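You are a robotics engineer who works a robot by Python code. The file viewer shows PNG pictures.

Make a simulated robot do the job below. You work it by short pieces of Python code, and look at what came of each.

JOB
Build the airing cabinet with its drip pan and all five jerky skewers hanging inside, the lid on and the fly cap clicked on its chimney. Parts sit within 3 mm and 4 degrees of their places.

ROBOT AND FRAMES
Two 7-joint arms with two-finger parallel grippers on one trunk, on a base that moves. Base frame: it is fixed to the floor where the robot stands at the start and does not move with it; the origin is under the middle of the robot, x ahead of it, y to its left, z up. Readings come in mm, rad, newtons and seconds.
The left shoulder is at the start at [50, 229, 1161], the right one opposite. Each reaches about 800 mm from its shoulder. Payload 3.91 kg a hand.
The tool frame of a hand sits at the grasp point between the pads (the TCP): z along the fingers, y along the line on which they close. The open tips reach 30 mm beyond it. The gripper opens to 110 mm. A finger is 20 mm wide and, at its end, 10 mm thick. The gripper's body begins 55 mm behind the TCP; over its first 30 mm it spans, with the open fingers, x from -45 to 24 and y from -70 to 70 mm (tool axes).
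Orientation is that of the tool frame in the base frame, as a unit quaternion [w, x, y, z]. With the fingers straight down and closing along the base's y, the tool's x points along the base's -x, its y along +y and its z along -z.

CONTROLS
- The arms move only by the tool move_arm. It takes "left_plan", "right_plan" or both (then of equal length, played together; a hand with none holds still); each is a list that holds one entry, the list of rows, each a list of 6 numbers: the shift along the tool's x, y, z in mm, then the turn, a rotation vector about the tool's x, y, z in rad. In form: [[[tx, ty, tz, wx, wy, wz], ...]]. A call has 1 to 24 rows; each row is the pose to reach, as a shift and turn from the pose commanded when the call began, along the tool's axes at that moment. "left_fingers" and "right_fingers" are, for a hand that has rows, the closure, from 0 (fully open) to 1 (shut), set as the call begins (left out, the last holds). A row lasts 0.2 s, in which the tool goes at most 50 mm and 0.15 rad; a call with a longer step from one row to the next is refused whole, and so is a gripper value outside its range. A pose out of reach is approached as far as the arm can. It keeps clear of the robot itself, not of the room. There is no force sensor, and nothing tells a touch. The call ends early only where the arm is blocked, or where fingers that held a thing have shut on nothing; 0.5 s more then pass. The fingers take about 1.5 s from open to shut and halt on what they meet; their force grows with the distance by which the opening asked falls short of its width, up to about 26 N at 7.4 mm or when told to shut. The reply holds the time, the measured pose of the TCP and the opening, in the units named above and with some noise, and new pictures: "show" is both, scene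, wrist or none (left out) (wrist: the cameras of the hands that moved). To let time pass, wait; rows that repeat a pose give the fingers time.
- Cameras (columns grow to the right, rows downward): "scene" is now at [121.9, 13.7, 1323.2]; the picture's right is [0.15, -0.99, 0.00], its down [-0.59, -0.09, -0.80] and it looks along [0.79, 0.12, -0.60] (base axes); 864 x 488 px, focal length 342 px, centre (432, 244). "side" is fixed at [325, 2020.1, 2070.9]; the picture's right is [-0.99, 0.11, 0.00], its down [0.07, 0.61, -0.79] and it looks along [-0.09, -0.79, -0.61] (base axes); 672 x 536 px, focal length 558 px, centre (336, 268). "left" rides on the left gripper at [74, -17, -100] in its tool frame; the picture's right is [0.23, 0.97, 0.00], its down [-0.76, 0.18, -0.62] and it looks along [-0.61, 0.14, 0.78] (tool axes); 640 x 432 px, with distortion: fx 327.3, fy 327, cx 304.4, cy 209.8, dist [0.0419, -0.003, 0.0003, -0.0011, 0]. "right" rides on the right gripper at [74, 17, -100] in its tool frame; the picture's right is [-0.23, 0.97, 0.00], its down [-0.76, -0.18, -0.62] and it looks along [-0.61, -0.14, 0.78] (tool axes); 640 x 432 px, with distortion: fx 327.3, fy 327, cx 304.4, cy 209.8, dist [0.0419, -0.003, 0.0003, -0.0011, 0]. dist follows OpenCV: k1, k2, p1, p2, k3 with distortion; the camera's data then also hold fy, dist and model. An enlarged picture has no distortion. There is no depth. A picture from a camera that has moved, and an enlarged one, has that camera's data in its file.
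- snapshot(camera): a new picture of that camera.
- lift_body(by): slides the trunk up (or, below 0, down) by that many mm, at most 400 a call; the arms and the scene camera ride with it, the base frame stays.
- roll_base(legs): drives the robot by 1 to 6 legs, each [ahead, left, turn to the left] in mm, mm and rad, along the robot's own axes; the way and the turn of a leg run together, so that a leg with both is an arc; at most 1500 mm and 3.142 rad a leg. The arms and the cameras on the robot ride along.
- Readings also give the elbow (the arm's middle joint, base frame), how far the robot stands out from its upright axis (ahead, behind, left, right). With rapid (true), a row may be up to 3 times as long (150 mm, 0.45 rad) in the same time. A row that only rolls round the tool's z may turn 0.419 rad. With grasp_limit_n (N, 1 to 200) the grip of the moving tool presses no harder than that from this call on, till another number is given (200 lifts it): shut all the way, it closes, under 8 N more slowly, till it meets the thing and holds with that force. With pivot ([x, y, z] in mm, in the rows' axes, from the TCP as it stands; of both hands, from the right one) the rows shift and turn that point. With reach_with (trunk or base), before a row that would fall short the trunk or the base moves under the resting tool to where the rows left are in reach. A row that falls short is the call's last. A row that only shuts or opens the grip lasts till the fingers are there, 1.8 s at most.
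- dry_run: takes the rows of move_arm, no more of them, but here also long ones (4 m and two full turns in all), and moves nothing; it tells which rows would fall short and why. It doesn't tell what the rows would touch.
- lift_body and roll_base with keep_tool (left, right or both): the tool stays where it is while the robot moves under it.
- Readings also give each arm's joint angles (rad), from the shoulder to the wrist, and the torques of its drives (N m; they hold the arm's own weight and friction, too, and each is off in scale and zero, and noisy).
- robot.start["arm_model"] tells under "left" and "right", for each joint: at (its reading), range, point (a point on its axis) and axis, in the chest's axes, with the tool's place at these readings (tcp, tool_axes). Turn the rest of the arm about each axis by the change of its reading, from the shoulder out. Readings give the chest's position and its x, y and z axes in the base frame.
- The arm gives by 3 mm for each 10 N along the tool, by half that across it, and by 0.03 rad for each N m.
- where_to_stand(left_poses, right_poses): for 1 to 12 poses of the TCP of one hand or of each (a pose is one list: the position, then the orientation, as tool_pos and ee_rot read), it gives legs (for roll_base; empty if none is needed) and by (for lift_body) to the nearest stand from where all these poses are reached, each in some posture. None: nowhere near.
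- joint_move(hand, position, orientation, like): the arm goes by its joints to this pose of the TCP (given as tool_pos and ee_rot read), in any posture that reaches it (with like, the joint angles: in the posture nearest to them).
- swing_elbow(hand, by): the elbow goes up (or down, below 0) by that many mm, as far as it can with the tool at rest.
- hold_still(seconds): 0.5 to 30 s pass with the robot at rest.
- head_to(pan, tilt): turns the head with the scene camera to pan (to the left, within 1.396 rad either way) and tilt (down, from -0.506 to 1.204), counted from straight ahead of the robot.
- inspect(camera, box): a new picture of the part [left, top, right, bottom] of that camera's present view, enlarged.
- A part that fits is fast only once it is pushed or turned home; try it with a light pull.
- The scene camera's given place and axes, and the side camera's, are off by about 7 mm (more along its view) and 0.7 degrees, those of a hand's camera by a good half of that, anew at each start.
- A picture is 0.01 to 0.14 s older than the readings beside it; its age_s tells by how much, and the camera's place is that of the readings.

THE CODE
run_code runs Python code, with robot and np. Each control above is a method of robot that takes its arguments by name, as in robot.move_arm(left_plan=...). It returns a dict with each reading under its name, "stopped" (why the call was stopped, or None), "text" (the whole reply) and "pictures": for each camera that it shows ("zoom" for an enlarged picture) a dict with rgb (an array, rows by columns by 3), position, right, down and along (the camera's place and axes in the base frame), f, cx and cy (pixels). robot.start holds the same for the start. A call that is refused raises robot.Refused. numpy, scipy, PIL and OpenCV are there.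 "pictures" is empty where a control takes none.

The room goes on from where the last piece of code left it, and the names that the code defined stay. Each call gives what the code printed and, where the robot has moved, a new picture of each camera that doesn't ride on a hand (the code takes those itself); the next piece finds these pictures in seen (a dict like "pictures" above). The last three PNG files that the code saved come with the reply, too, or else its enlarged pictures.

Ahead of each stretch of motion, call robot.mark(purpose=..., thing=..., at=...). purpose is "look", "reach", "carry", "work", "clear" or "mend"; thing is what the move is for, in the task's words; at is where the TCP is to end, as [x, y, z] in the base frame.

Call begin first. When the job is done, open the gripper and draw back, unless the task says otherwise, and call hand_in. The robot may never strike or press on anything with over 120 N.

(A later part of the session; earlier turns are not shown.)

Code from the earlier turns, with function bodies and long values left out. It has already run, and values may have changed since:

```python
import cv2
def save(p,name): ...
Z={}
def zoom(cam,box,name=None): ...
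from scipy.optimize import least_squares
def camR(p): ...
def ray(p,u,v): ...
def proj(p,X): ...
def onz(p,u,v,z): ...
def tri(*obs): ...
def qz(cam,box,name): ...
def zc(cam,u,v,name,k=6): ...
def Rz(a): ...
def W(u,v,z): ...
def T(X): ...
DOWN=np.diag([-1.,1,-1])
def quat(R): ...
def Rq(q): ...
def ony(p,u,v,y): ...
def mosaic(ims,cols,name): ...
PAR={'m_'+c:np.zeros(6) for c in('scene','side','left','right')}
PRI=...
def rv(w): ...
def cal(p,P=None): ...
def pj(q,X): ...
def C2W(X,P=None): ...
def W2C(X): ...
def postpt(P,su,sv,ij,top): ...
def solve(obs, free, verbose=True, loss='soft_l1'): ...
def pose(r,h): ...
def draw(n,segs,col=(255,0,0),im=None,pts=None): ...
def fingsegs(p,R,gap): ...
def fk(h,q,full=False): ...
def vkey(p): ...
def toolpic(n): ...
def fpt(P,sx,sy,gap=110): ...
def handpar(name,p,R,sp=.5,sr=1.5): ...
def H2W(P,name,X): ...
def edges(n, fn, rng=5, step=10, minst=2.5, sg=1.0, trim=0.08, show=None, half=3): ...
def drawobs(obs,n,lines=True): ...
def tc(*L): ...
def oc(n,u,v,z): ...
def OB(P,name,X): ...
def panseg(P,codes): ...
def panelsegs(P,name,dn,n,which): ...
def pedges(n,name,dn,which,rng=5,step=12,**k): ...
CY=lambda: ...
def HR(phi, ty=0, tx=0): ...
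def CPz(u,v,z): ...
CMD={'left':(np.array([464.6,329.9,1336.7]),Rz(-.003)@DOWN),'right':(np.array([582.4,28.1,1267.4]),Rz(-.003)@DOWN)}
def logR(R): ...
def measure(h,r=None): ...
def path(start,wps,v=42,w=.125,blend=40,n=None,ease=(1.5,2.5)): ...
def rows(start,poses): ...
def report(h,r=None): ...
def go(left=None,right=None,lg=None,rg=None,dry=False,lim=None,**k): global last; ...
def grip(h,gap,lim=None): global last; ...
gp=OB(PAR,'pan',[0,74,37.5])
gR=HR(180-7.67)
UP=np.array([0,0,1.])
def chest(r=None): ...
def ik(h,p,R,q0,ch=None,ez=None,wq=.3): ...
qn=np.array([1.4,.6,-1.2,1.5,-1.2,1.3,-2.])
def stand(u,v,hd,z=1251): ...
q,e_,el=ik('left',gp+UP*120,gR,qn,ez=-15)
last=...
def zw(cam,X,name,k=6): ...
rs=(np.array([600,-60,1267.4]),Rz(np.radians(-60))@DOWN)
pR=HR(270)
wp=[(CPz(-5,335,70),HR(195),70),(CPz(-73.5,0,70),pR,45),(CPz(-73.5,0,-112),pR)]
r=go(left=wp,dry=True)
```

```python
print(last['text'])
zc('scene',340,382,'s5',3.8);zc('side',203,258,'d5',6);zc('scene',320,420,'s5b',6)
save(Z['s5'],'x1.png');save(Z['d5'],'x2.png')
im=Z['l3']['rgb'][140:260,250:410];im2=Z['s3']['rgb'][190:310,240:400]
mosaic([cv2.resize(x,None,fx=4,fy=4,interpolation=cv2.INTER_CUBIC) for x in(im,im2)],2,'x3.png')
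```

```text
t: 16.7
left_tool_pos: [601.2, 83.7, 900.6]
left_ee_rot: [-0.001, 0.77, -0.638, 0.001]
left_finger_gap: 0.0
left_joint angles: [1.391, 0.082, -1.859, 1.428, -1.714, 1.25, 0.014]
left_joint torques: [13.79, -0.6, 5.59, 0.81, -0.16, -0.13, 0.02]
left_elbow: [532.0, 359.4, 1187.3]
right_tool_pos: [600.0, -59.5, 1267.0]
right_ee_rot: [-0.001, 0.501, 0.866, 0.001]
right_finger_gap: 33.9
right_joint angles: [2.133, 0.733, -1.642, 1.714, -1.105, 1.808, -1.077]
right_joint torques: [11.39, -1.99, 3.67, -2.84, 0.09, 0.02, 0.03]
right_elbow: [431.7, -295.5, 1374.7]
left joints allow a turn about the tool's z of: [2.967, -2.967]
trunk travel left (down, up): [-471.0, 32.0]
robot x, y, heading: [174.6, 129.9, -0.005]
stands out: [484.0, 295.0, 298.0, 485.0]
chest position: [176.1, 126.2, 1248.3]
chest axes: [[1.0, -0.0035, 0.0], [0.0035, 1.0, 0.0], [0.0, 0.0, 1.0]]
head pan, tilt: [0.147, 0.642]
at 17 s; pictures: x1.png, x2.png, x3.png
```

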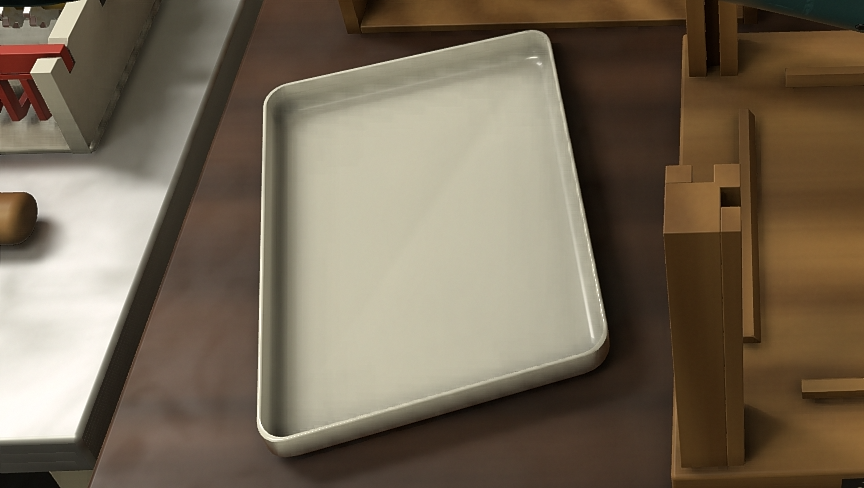

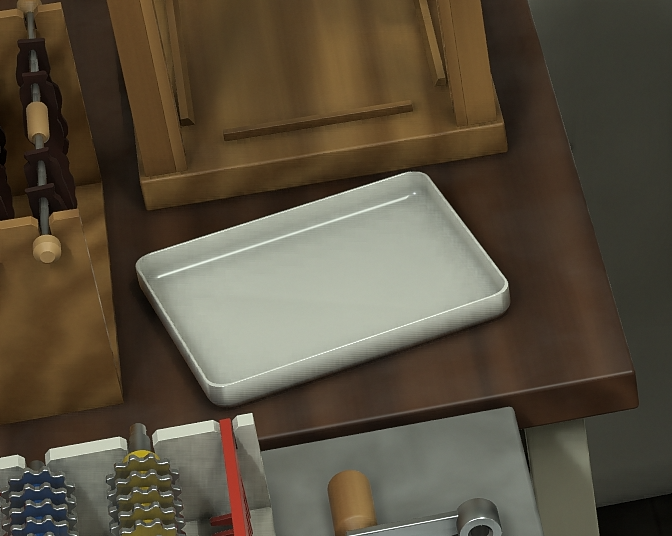

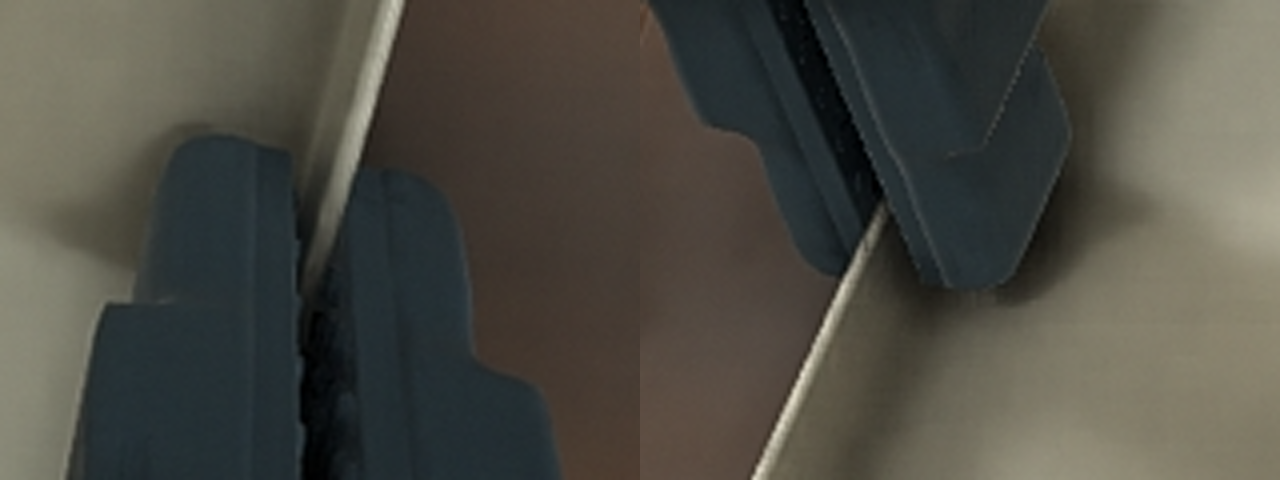

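```python
for u,v in((285,83),(520,32),(262,110),(257,410)):print(oc('s5',u,v,-174))
A_=oc('s5',262,110,-174);B_=oc('s5',257,410,-174);C_=oc('s5',400,58,-174);ex=(A_-B_)/np.linalg.norm(A_-B_);ey=np.array([-ex[1],ex[0],0])
c0=ex*(C_@ex-95)+ey*(A_@ey-75);PAR['pan']=np.array([c0[0],c0[1],-193,np.degrees(np.arctan2(ex[1],ex[0])),0,0]);PRI['pan']=(PAR['pan'].copy(),np.array([10,10,.4,5,.01,.01]))
def postboxes(P):
    out=[]
    for su in(1,-1):
        for sv in(1,-1):
            for i0,i1,j0,j1 in('0c0c','cs0a','0acs','csbs','bscs'):
                a_=np.array(postpt(P,su,sv,i0+j0,0));b_=np.array(postpt(P,su,sv,i1+j1,1));out.append((np.minimum(a_,b_),np.maximum(a_,b_)))
    return out
OUT=['00','0s','as','ac','bc','bs','ss','sb','cb','ca','sa','s0']
def hit(o,X,boxes):
    d=o-X;d=d+1e-9
    for lo,hi in boxes:
        t0=(lo+.15-X)/d;t1=(hi-.15-X)/d;tn=np.minimum(t0,t1).max();tf=np.maximum(t0,t1).min()
        if tn<tf and tf>0 and tn<1:return True
    return False
EXTRA=[]
def cabedges(n,rng=4,step=14,posts=((1,1),(1,-1),(-1,1),(-1,-1)),zmin=1,minst=3,sg=1.0):
    o=W2C(cal(n)['position']);bx=postboxes(PAR)+EXTRA;L=[]
    for su,sv in posts:
        for i,c_ in enumerate(OUT):
            a_=np.array(postpt(PAR,su,sv,c_,1));b_=np.array(postpt(PAR,su,sv,OUT[(i+1)%12],1));lo=np.array(postpt(PAR,su,sv,c_,0))
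            if not hit(o,(a_+b_)/2,bx):L.append([a_,b_])
            for k in range(int(6*zmin)):
                s_=[a_+(lo-a_)*k/6,a_+(lo-a_)*(k+1)/6]
                if not hit(o,s_[0]*.8+s_[1]*.2,bx) and not hit(o,s_[0]*.2+s_[1]*.8,bx):L.append(s_)
    L=np.array(L);return edges(n,lambda P:C2W(L,P),rng,step,minst,sg)
for rng in(6,3):
    ob=[edges(n,lambda P,c_=c_:panseg(P,c_),rng,20) for n,c_ in(('s5',['ft','lt']),('d5',['ft','rt','nt']))]+[cabedges(n,rng) for n in('s5','s4','d4','d5')]
    solve(ob,['pan'],2*(rng==3))
mosaic([drawobs(ob,n) for n in('s5','s4')],1,'x1.png');mosaic([drawobs(ob,n) for n in('d5','d4')]+[drawobs([cabedges('sd_b')],'sd_b')],2,'x2.png')
```

```text
[  91.68  345.14 -174.  ]
[ 122.23  225.04 -174.  ]
[  74.82  352.49 -174.  ]
[ -79.09  311.96 -174.  ]
pan [  15.52  259.01 -193.21   14.53    0.     -0.  ] +- [0.18 0.16 0.18 0.16 0.01 0.01]
v_scene_299.3_139.3_1411.7 [-0.43  0.06  0.59 -0.4   0.76  0.09] +- [0.22 0.3  0.23 0.66 0.34 0.43]
med|res| px s5:0.0(21) d5:0.3(20) s5:0.3(102) s4:0.3(196) d4:0.8(251) d5:0.8(69)
at 17 s; pictures: x1.png, x2.png
```

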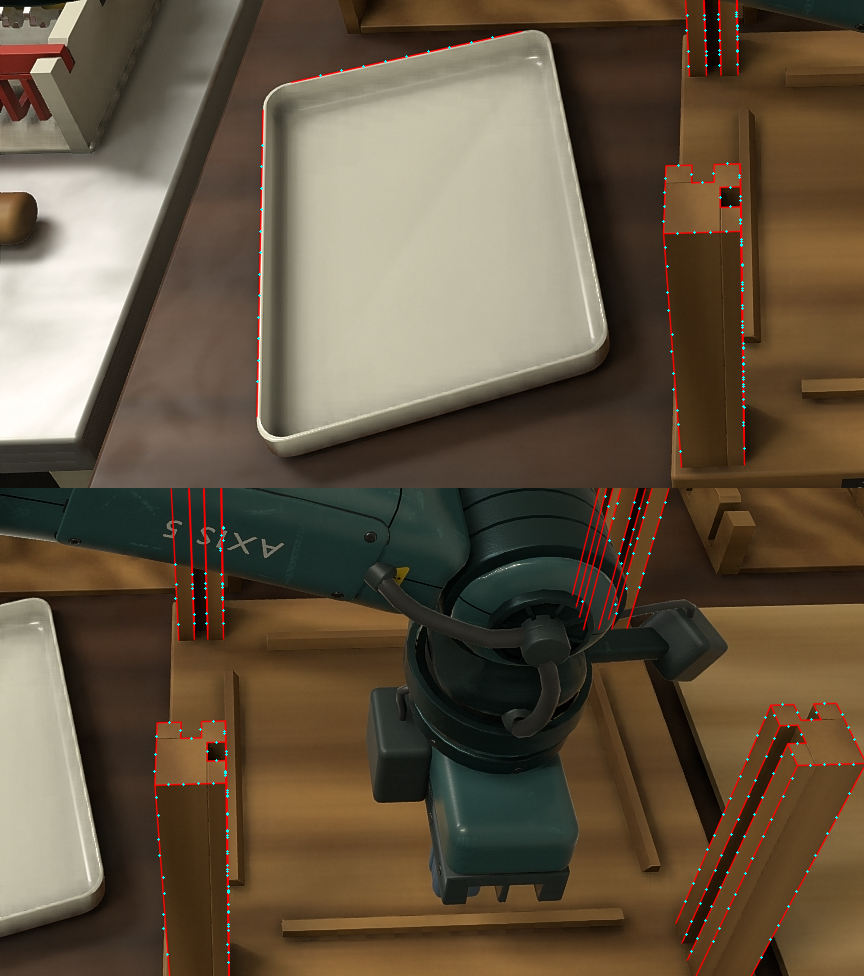

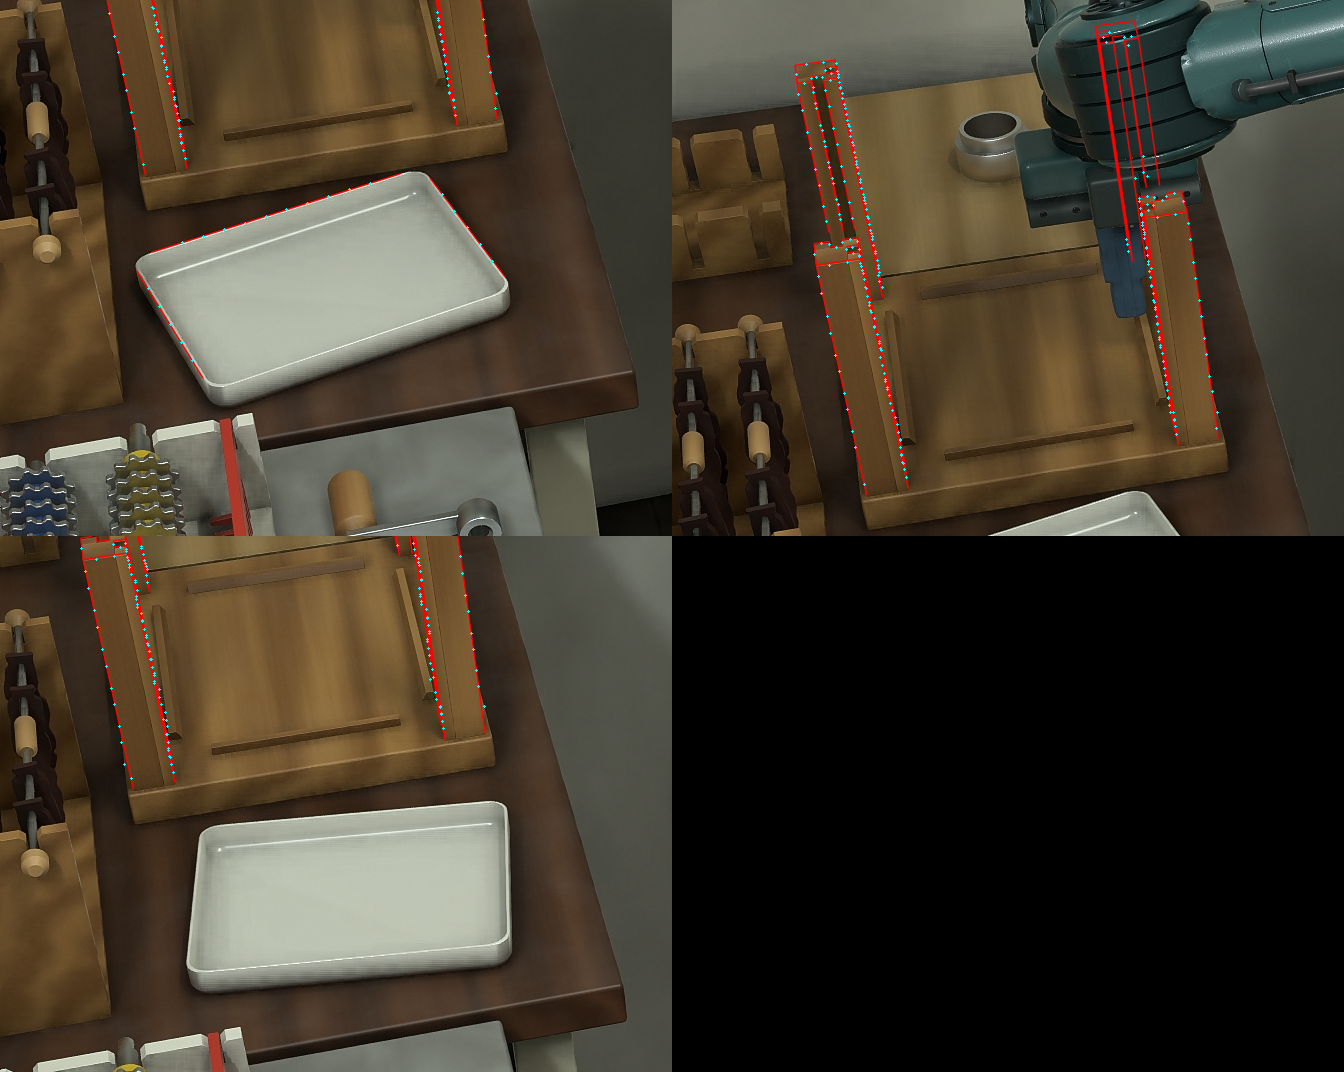

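```python
def play(ps,lg=None,rg=None,dry=False,lim=None):
    global last
    n=max(len(x) for x in ps.values());ps={h:list(x)+[x[-1]]*(n-len(x)) for h,x in ps.items()}
    if dry:
        ix=np.unique(np.linspace(0,n-1,min(n,24)).round().astype(int))
        r=robot.dry_run(**{h+'_plan':[rows(CMD[h],[ps[h][i] for i in ix])] for h in ps});print(n,'rows:',r['text']);return 'every row' in r['text']
    nc=-(-n//24);cut=np.linspace(0,n,nc+1).round().astype(int)
    for i0,i1 in zip(cut[:-1],cut[1:]):
        a={h+'_plan':[rows(CMD[h],ps[h][i0:i1])] for h in ps}
        if i0==0:
            if lg is not None:a['left_fingers']=float(1-lg/110)
            if rg is not None:a['right_fingers']=float(1-rg/110)
            if lim:a['grasp_limit_n']=lim
        last=robot.move_arm(**a)
        for h in ps:CMD[h]=ps[h][i1-1]
        extra=[l for l in last['text'].split('\n') if l.split(':')[0] not in last or 'short' in l]
        if extra:print(extra)
        if last['stopped']:print('STOPPED',last['stopped']);break
    for h in ps:report(h)
    if last['stopped']:raise RuntimeError('stopped')
def go(left=None,right=None,lg=None,rg=None,dry=False,lim=None,**k):
    wp={h:x for h,x in(('left',left),('right',right)) if x}
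    n=k.pop('n',None) or max(len(path(CMD[h],x,**k)) for h,x in wp.items());ps={h:path(CMD[h],x,n=n,**k) for h,x in wp.items()}
    ok=play(ps,dry=True)
    if dry:return ok
    if not ok:raise RuntimeError('dry run failed')
    play(ps,lg,rg,lim=lim)
PAR['pan'][:2]+=.5*ex[:2]
py=PAR['pan'][3]
gL=(OB(PAR,'pan',[35,74,37.5]),HR(180+py));gRt=(OB(PAR,'pan',[-35,-74,37.5]),HR(py))
print(W2C(gL[0]),W2C(gRt[0]))
pl=path(CMD['left'],[(CPz(-70,5,65),HR(265),45),(gL[0]+UP*220,gL[1],70),(gL[0]+UP*25,gL[1])],v=46)
pr=path(CMD['right'],[(gRt[0]+UP*250,gRt[1],60),(gRt[0]+UP*25,gRt[1])],v=46,w=.14)
print(len(pl),len(pr))
pr=[CMD['right']]*4+pr
for a_,b_ in zip(pl+[pl[-1]]*9,pr):print(W2C(a_[0]).round(),W2C(b_[0]).round())
play({'left':pl,'right':pr},dry=True)
for ez in(-100,-50,0):print(ik('right',*gRt,np.array([1.3,0,-1.7,.8,-1.6,1.3,0]),ez=ez))
```

```text
[  31.31  339.55 -155.71] [   0.69  178.72 -155.71]
20 19
[-73.   0. -95.] [-101. -141.  253.]
[-72.   2. -53.] [-101. -141.  253.]
[-71.   3.  -7.] [-101. -141.  253.]
[-70.   6.  36.] [-101. -141.  253.]
[-65.  22.  61.] [ -98. -131.  248.]
[-56.  53.  65.] [ -90. -107.  236.]
[-45.  86.  65.] [-82. -80. 223.]
[-35. 120.  65.] [-73. -54. 210.]
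[-25. 154.  65.] [-65. -27. 197.]
[-15. 187.  65.] [-56.  -1. 184.]
[ -5. 221.  65.] [-48.  25. 170.]
[  6. 255.  64.] [-40.  52. 157.]
[ 16. 288.  64.] [-31.  78. 144.]
[ 24. 316.  57.] [-23. 105. 131.]
[ 29. 333.  34.] [-14. 131. 118.]
[ 31. 340.  -3.] [ -6. 156. 103.]
[ 31. 340. -49.] [ -1. 172.  77.]
[ 31. 340. -92.] [  1. 179.  40.]
[  31.  340. -121.] [  1. 179.  -5.]
[  31.  340. -131.] [  1. 179. -50.]
[  31.  340. -131.] [  1. 179. -93.]
[  31.  340. -131.] [   1.  179. -121.]
[  31.  340. -131.] [   1.  179. -131.]
23 rows: every row is in reach
(array([ 1.13, -0.37, -1.58,  0.64, -1.95,  1.33,  0.62]), 3.2, array([-203.,  -33.,  113.]))
(array([ 1.13, -0.37, -1.61,  0.64, -1.92,  1.32,  0.62]), 3.2, array([-202.,  -33.,  115.]))
(array([ 1.14, -0.37, -1.63,  0.64, -1.9 ,  1.31,  0.62]), 3.2, array([-201.,  -33.,  117.]))
at 17 s; pictures: scene, side
```

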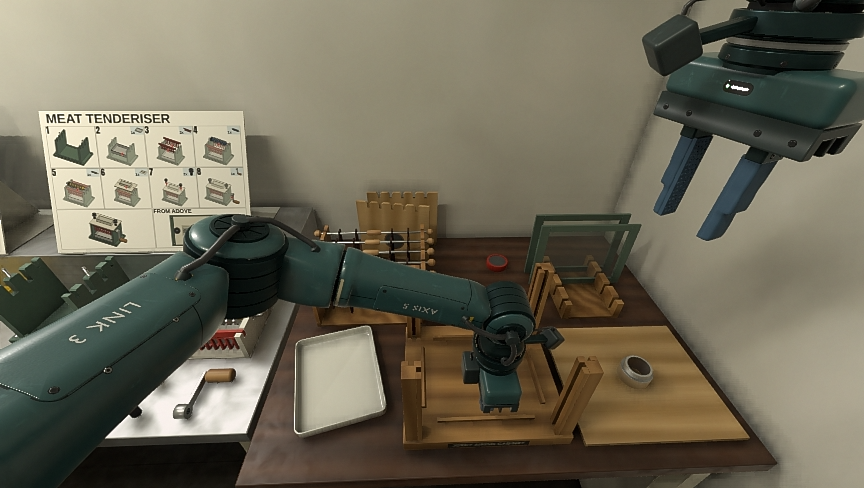

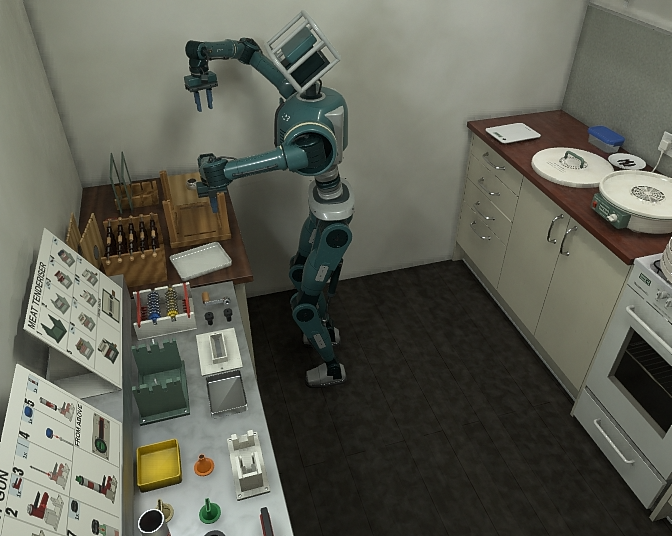

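```python
def sync(h):
    CMD[h]=measure(h);print(h,'now',W2C(CMD[h][0]),'elbow',W2C(last[h+'_elbow']).round(),last[h+'_joint angles'])
ch=stand(-450,115,-1)
print(ik('right',*gRt,np.array([1.5,0,-1.9,.8,-1.6,1.3,0]),ch=ch,ez=-60),ik('left',*gL,qn,ch=ch,ez=-60),ik('left',CPz(-74,35,-132),HR(270),qn,ch=ch,ez=-60))
robot.mark(purpose='mend',thing='drip pan',at=list(map(float,gL[0])))
last=robot.roll_base(legs=[[32,2,0.17]],keep_tool='both');print(last['stopped'],W2C(last['chest position']),last['robot x, y, heading'])
report('left');report('right')
```

```text
(array([ 1.4 , -0.12, -2.07,  1.11, -1.51,  1.07,  0.99]), 0.0, array([-103.,  -65.,  177.])) (array([ 1.35,  0.72, -1.9 ,  1.5 , -1.72,  1.09, -2.02]), 0.0, array([-154.,  529.,  177.])) (array([ 1.4 , -0.03, -1.96,  1.47, -1.71,  1.17,  0.  ]), 0.0, array([-93., 311., 177.]))
None [-450.95  119.12  236.51] [212.0, 129.0, 0.167]
left at [ -73.99    0.99 -113.65] err [-0.49  0.99 -1.65] mrad [ 5.5  -2.39  0.02] gap 0.0 elbow [-99. 284. 169.] q [1.363, -0.119, -1.864, 1.36, -1.726, 1.272, -0.019] tau [12.71, -0.93, 5.26, 0.64, -0.07, -0.11, -0.04] chest z 1250.6
right at [-101.98 -141.39  252.63] err [-0.94 -0.22 -0.68] mrad [ 2.42 -2.3   1.9 ] gap 33.9 elbow [-268. -370.  341.] q [2.22, 1.033, -1.635, 1.984, -1.054, 1.876, -0.908] tau [8.29, -3.14, 3.51, -2.71, 0.08, 0.02, -0.08] chest z 1250.6
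at 19 s; pictures: scene, side
```

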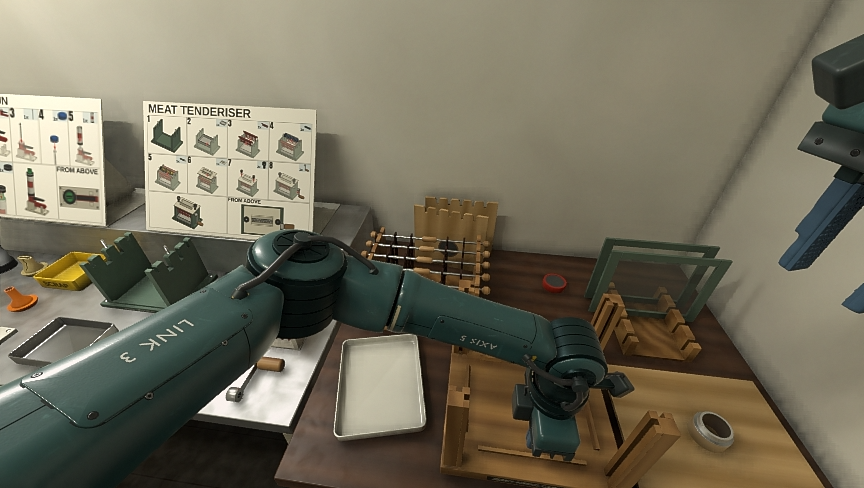

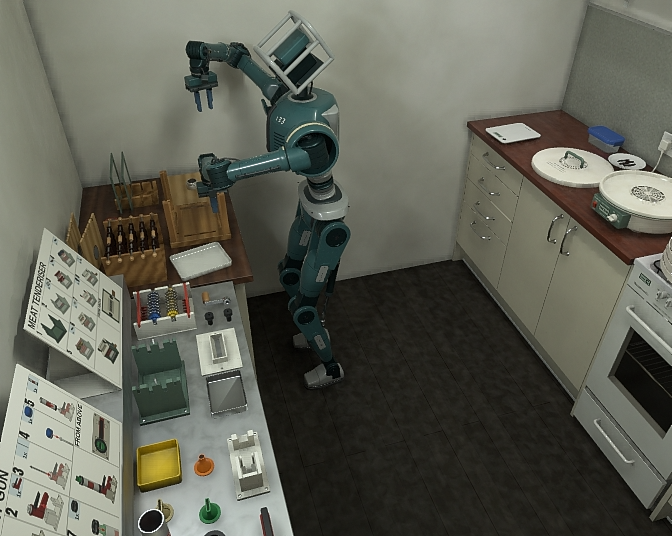

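```python
zc('scene',452,232,'s6_wall',6);zc('scene',430,265,'s6_sk',5.8)
pl=path(CMD['left'],[(CPz(-70,5,65),HR(265),45),(gL[0]+UP*220,gL[1],70),(gL[0]+UP*35,gL[1])],v=46)
pr=[CMD['right']]*4+path(CMD['right'],[(gRt[0]+UP*250,gRt[1],60),(gRt[0]+UP*35,gRt[1])],v=46,w=.14)
if play({'left':pl,'right':pr},dry=True):play({'left':pl,'right':pr},lg=26,rg=26)
zw('left',OB(PAR,'pan',[0,0,10]),'l4',1.0);zw('scene',CPz(-30,180,-60),'s4',3);zw('side',CPz(-30,180,-40),'d4',5);zw('right',OB(PAR,'pan',[0,0,10]),'r4',1.0)
sg=panseg(PAR,['ft','rt','lt','nt'])
save(draw('s4',sg),'x1.png');mosaic([draw(n,sg) for n in('l4','d4','r4')],2,'x2.png')
```

```text
23 rows: every row is in reach
left at [  30.87  340.91 -121.09] err [-0.44  1.36 -0.38] mrad [ 3.61 -4.   -4.37] gap 25.8 elbow [-167.  541.  176.] q [1.325, 0.766, -1.758, 1.576, -1.768, 1.218, -2.011] tau [13.57, 1.63, 5.59, 1.11, -0.05, 0.0, 0.02] chest z 1250.9
right at [  -2.    181.65 -120.52] err [-2.69  2.93  0.19] mrad [-2.21 -3.5   1.26] gap 25.8 elbow [-100.  -57.  223.] q [1.569, -0.147, -2.18, 1.197, -1.326, 1.009, 1.0] tau [14.32, 0.17, 3.54, -1.66, -0.09, -0.04, 0.06] chest z 1250.9
at 24 s; pictures: scene, side, x1.png, x2.png
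```

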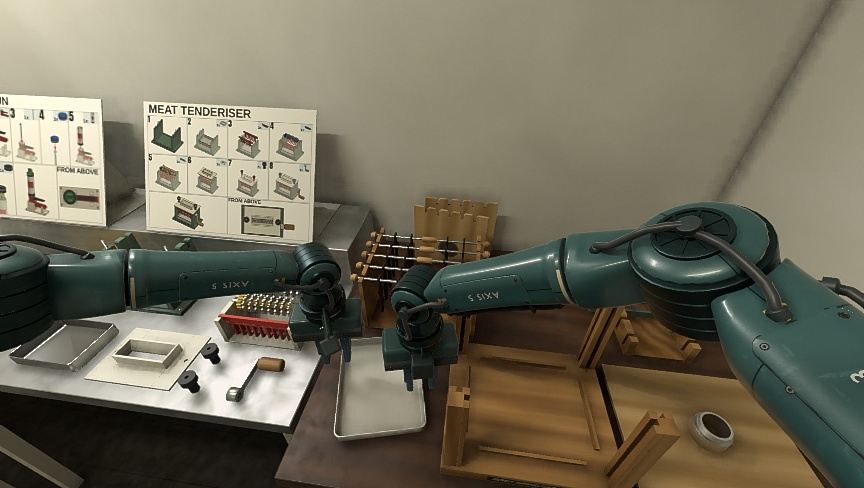

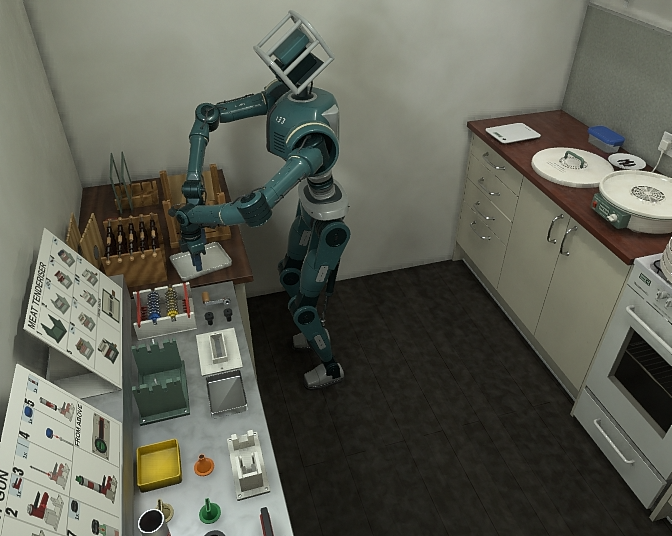

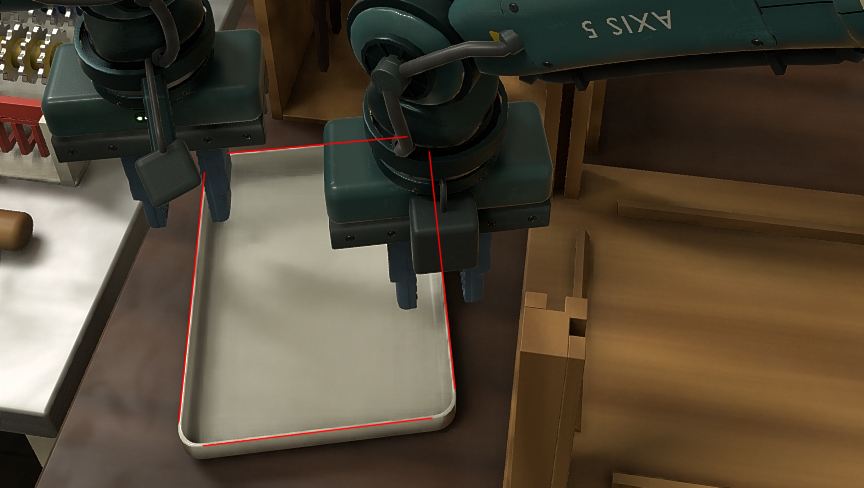

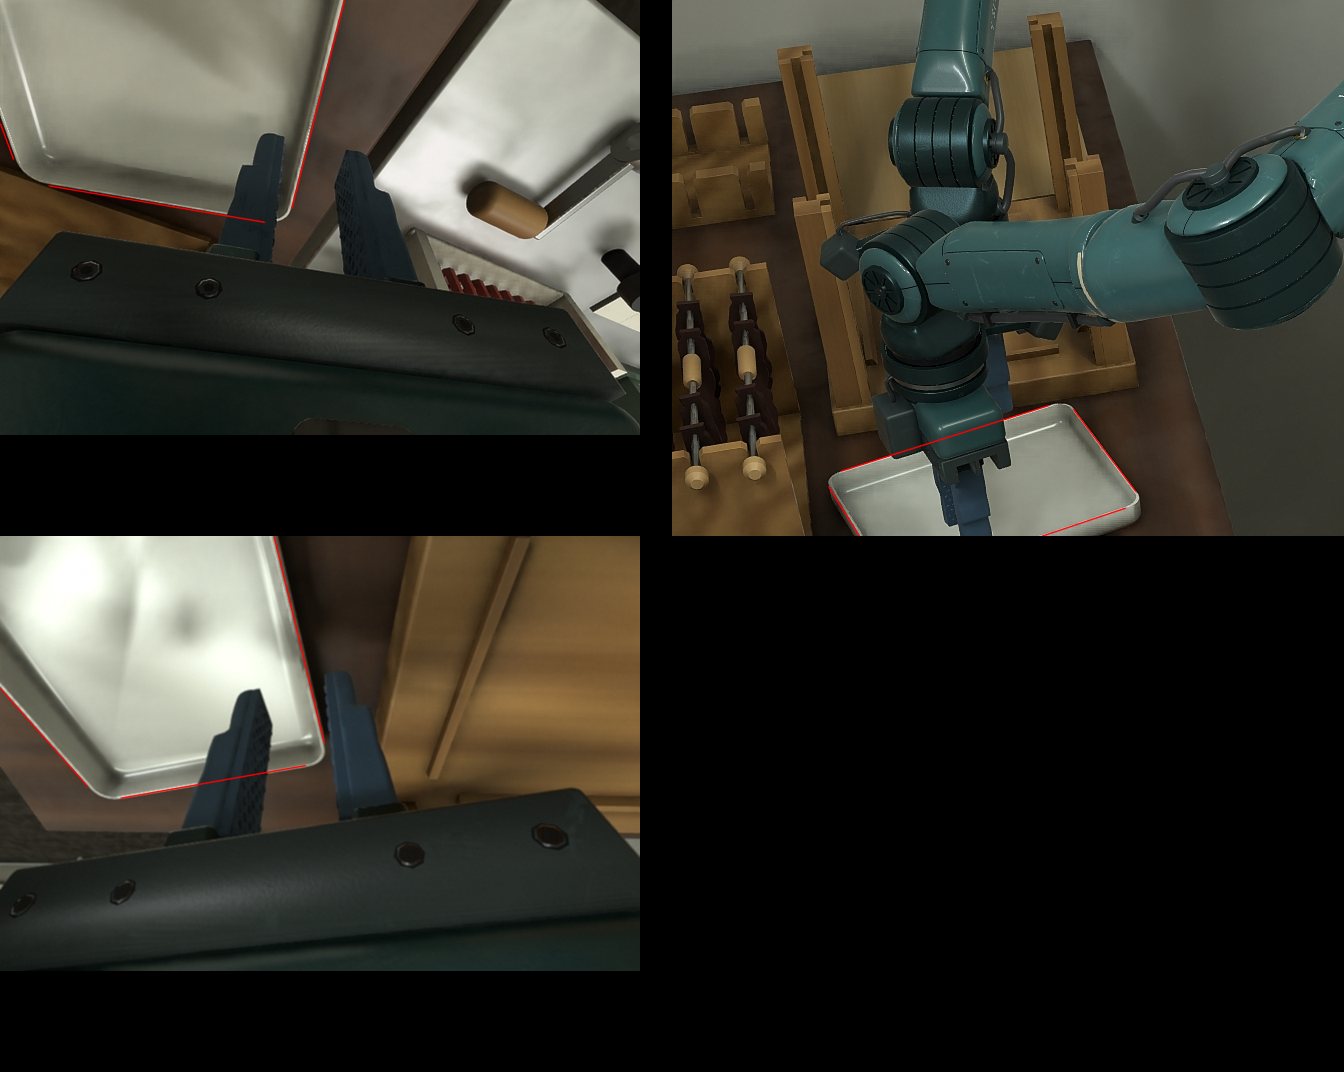

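```python
HIST={'left':[],'right':[]};MEAS={}
def update(h,m):
    if HIST[h] and np.linalg.norm(HIST[h][-1][0][0]-CMD[h][0])<1e-6 and np.allclose(HIST[h][-1][1][0],m[0]):return
    HIST[h].append((CMD[h],m));Hh=HIST[h][-8:];c0=CMD[h][0]
    def f(x):
        G=rv(x[3:]);return np.concatenate([np.r_[(G@(c_[0]-c0)+c0+x[:3]-m_[0])/.8,logR(G@c_[1]@m_[1].T)/.003]*.85**(len(Hh)-1-i) for i,(c_,m_) in enumerate(Hh)]+[x[3:]/.006])
    x=least_squares(f,np.zeros(6)).x;G=rv(x[3:]);ap=lambda c_:(G@(c_[0]-c0)+c0+x[:3],G@c_[1])
    HIST[h]=[(ap(c_),m_) for c_,m_ in Hh];CMD[h]=ap(CMD[h])
def report(h,r=None,upd=None):
    r=r or last;p,R=MEAS[h]=measure(h,r);Rc=Rz(CY())
    print(h,'at',W2C(p),'err',(p-CMD[h][0])@Rc,'mrad',1e3*logR(R@CMD[h][1].T)@Rc,'gap',r[h+'_finger_gap'],'elbow',W2C(r[h+'_elbow']).round(),'q',r[h+'_joint angles'],'tau',r[h+'_joint torques'],'chest z',r['chest position'][2])
    if (UPD if upd is None else upd) and not r['stopped']:update(h,(p,R))
UPD=True
for h_ in CMD:report(h_)
gL=(gL[0]-UP*.5,gL[1]);gRt=(gRt[0]-UP*.5,gRt[1])
go(left=[gL],right=[gRt],v=25)
last=robot.move_arm(left_plan=[[[0.]*6]],right_plan=[[[0.]*6]],left_fingers=1.0,right_fingers=1.0)
for h_ in CMD:report(h_,upd=False)
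zw('left',gL[0]-UP*22,'l4',3);zw('right',gRt[0]-UP*22,'r4',3)
mosaic([draw(n,sg) for n in('l4','r4')],2,'x2.png')
```

```text
left at [  30.87  340.91 -121.09] err [-0.44  1.36 -0.38] mrad [ 3.61 -4.   -4.37] gap 25.8 elbow [-167.  541.  176.] q [1.325, 0.766, -1.758, 1.576, -1.768, 1.218, -2.011] tau [13.57, 1.63, 5.59, 1.11, -0.05, 0.0, 0.02] chest z 1250.9
right at [  -2.    181.65 -120.52] err [-2.69  2.93  0.19] mrad [-2.21 -3.5   1.26] gap 25.8 elbow [-100.  -57.  223.] q [1.569, -0.147, -2.18, 1.197, -1.326, 1.009, 1.0] tau [14.32, 0.17, 3.54, -1.66, -0.09, -0.04, 0.06] chest z 1250.9
4 rows: every row is in reach
left at [  31.62  338.41 -155.74] err [ 0.31 -1.14  0.47] mrad [2.   4.04 5.16] gap 25.8 elbow [-162.  532.  158.] q [1.264, 0.723, -1.773, 1.496, -1.787, 1.161, -2.023] tau [13.39, 1.41, 5.35, 0.99, -0.06, -0.04, 0.02] chest z 1250.5
right at [   2.74  176.42 -155.35] err [ 2.05 -2.3   0.86] mrad [7.62 2.44 2.39] gap 25.8 elbow [-103.  -58.  194.] q [1.459, -0.138, -2.162, 1.119, -1.403, 1.0, 0.967] tau [14.62, -1.22, 3.73, -0.71, -0.04, -0.08, 0.03] chest z 1250.5
left at [  31.86  337.08 -155.98] err [ 0.4  -1.82 -0.05] mrad [-1.98  0.68  1.62] gap 2.5 elbow [-162.  532.  158.] q [1.264, 0.721, -1.772, 1.496, -1.785, 1.159, -2.023] tau [12.86, 2.9, 4.77, 0.12, -0.31, 0.3, -0.03] chest z 1250.5
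right at [   2.16  177.53 -156.03] err [ 0.29  0.1  -0.31] mrad [ 5.93 -0.22  0.22] gap 2.5 elbow [-102.  -59.  190.] q [1.459, -0.14, -2.161, 1.119, -1.403, 0.998, 0.967] tau [14.28, 0.32, 2.91, -1.25, -0.11, 0.4, -0.05] chest z 1250.5
at 26 s; pictures: scene, side, x2.png
```

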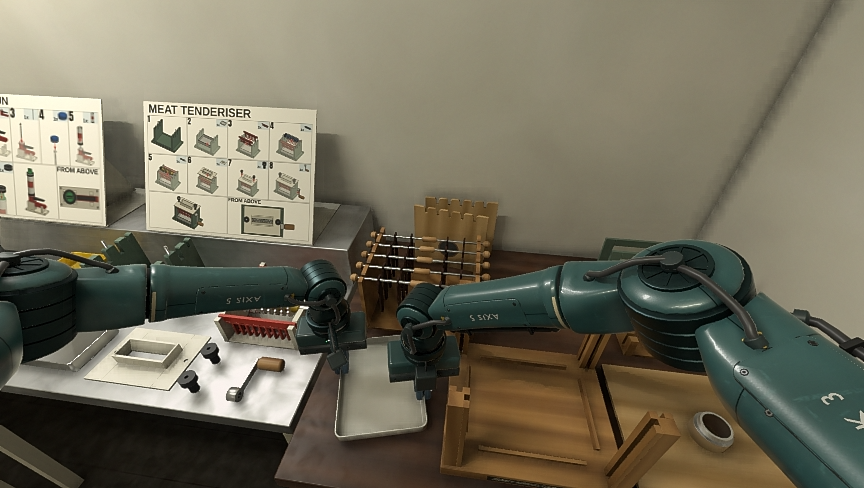

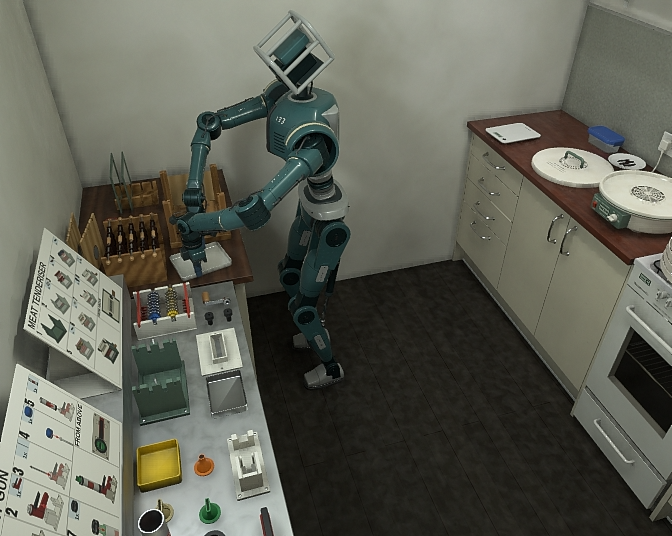

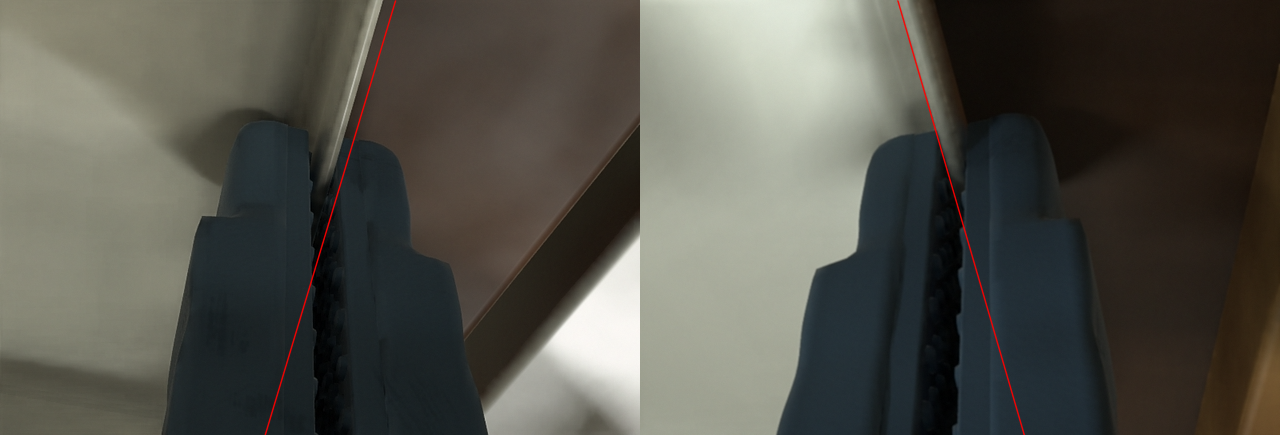

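```python
pc=(MEAS['left'][0]+MEAS['right'][0])/2;pcR=Rz(CY()+np.radians(py));print(W2C(pc))
rel={h_:(pcR.T@(CMD[h_][0]-pc),pcR.T@CMD[h_][1]) for h_ in CMD}
R90=Rz(CY()+np.pi/2)
pp=path((pc,pcR),[(pc+UP*222,pcR,45),(CPz(0,0,66),R90,35),(CPz(0,0,-117),R90)],v=34,w=.13)
ps={h_:[(p_+R_@rel[h_][0],R_@rel[h_][1]) for p_,R_ in pp] for h_ in CMD}
print([max(np.linalg.norm(np.diff([x[0] for x in ps[h_]],axis=0),axis=1)) for h_ in ps])
UPD=False
if play(ps,dry=True):
    robot.mark(purpose='carry',thing='drip pan',at=list(map(float,ps['left'][-1][0]-UP*15)))
    play(ps)
    PAR['pan']=np.array([0,0,-154,90,0,0.])
    zw('left',OB(PAR,'pan',[0,0,10]),'l4',1.0);zw('scene',OB(PAR,'pan',[0,0,10]),'s4',3.2);zw('side',OB(PAR,'pan',[0,0,50]),'d4',6);zw('right',OB(PAR,'pan',[0,0,10]),'r4',1.)
    sg=panseg(PAR,['ft','rt','lt','nt'])
    save(draw('s4',sg),'x1.png');mosaic([draw(n,sg) for n in('l4','d4','r4')],2,'x2.png')
```

```text
[  17.01  257.31 -156.  ]
[np.float64(33.40654185906082), np.float64(32.446721454582644)]
25 rows: every row is in reach
left at [ -74.69   33.24 -117.47] err [ 0.67 -1.23 -0.53] mrad [-7.58 -1.44  0.88] gap 2.7 elbow [-94. 320. 169.] q [1.372, -0.009, -1.876, 1.482, -1.751, 1.248, 0.0] tau [12.11, -1.96, 5.2, 1.84, 0.3, 0.16, 0.03] chest z 1249.6
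right at [  72.29  -36.97 -117.6 ] err [-1.23 -2.27 -0.89] mrad [ 3.86  0.54 -2.52] gap 2.5 elbow [-119. -226.  206.] q [1.492, 0.417, -2.0, 1.288, -1.504, 1.108, -0.719] tau [16.77, 0.1, 3.64, -1.78, -0.48, -0.13, 0.12] chest z 1249.6
at 32 s; pictures: scene, side, x1.png, x2.png
```

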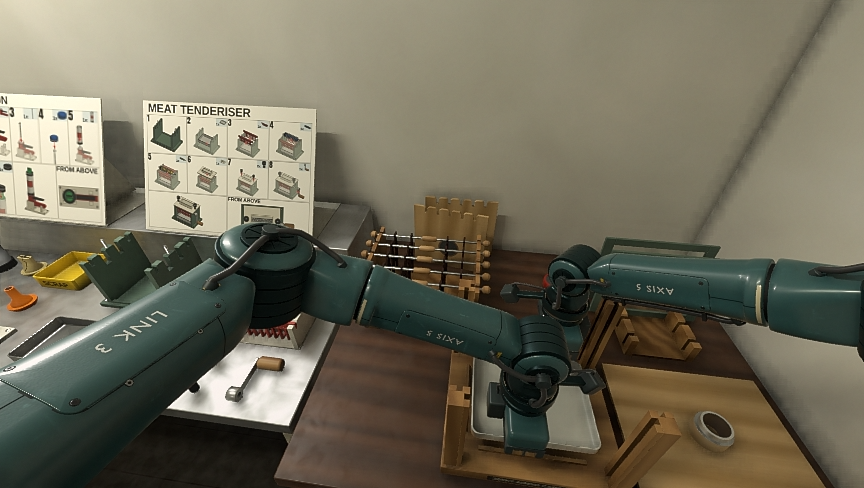

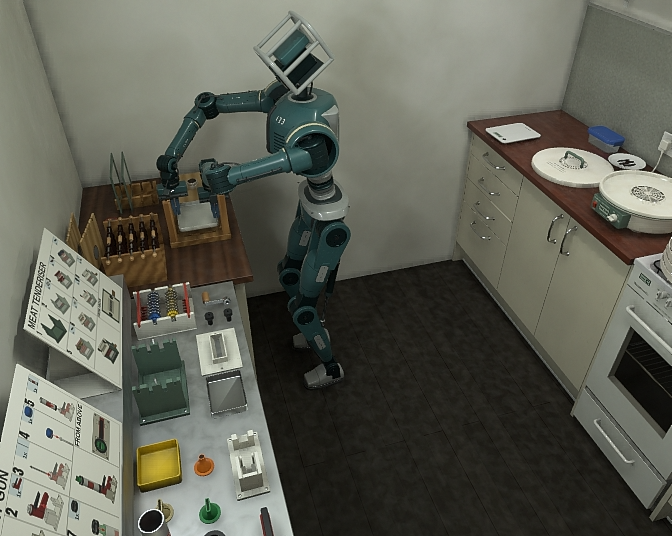

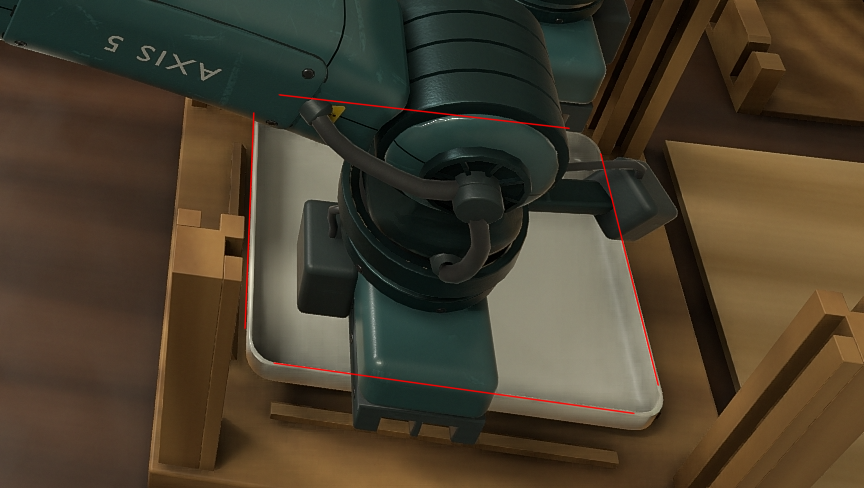

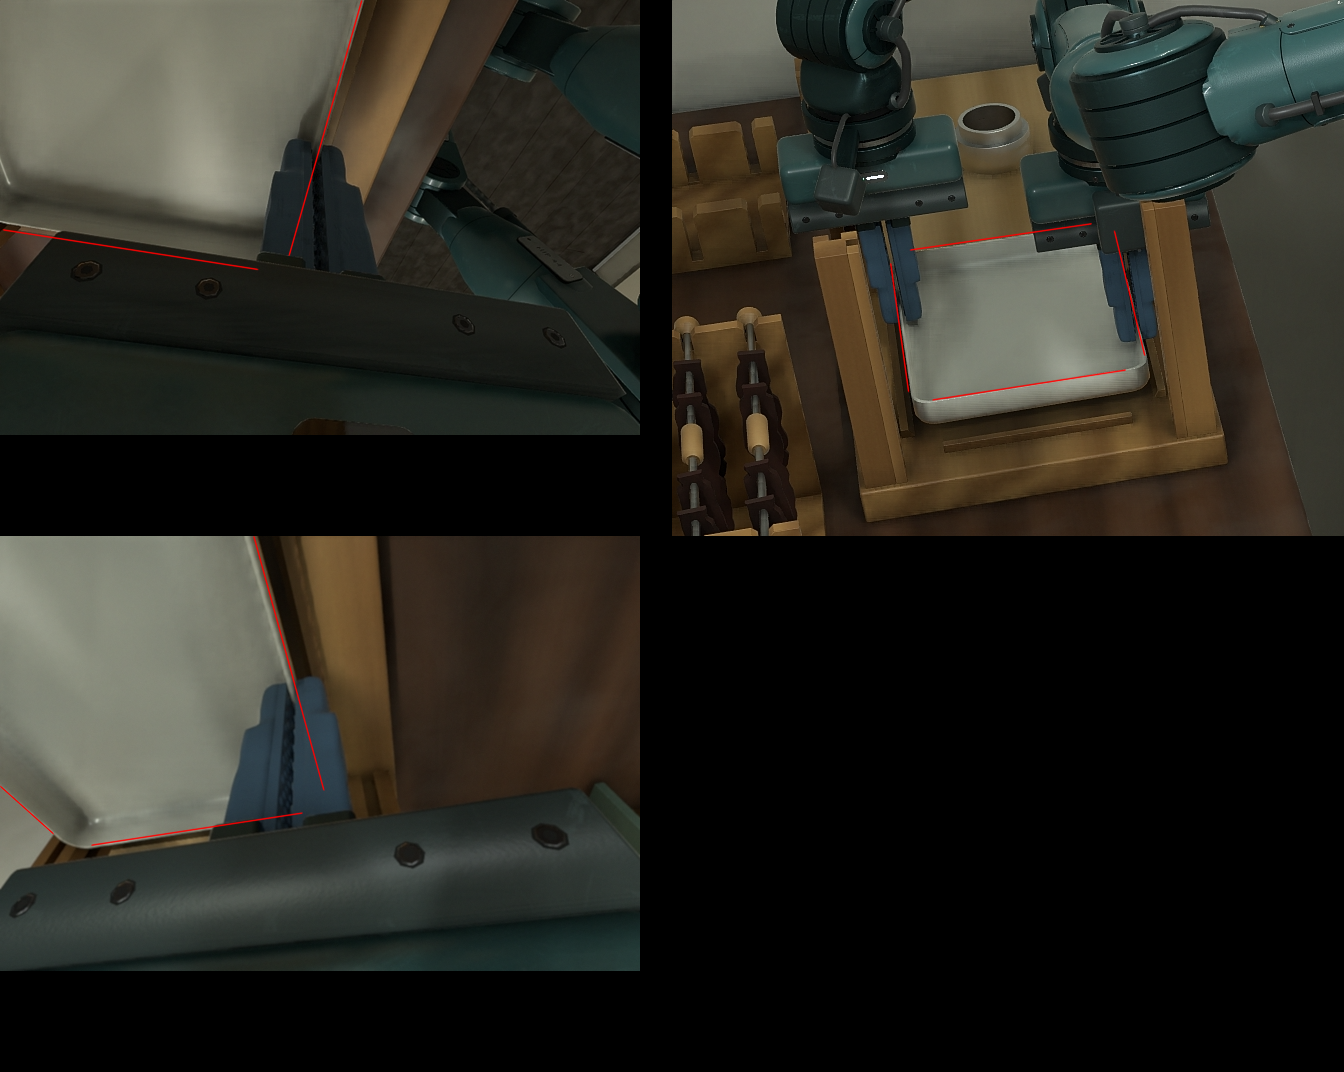

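```python
PRI['pan']=(PAR['pan'].copy(),np.array([5,5,3,2,1,1]))
for rng in(6,3):
    ob=[edges(n,lambda P,c_=c_:panseg(P,c_),rng,15) for n,c_ in(('s4',['ft','nt','lb']),('d4',['nt','rt','fb']),('r4',['nt','lt']))]+[cabedges(n,rng) for n in('s4',)]
    solve(ob,['pan'],2*(rng==3))
save(drawobs(ob,'s4'),'x1.png');mosaic([drawobs(ob,n) for n in('d4','r4')],2,'x2.png')
```

```text
pan [  -0.86   -0.62 -156.18   90.87   -0.09    0.55] +- [0.23 0.18 0.21 0.19 0.29 0.11]
v_scene_326.5_164.0_1412.2 [-0.17  0.    0.3  -0.01 -0.14  0.09] +- [0.32 0.35 0.27 0.78 0.49 0.61]
v_right_755.1_150.3_997.4 [-0.29 -1.12  0.15  1.41 -0.26  0.76] +- [0.52 0.37 0.56 1.39 1.41 1.47]
med|res| px s4:0.6(29) d4:0.2(27) r4:0.8(12) s4:0.2(147)
at 32 s; pictures: x1.png, x2.png
```

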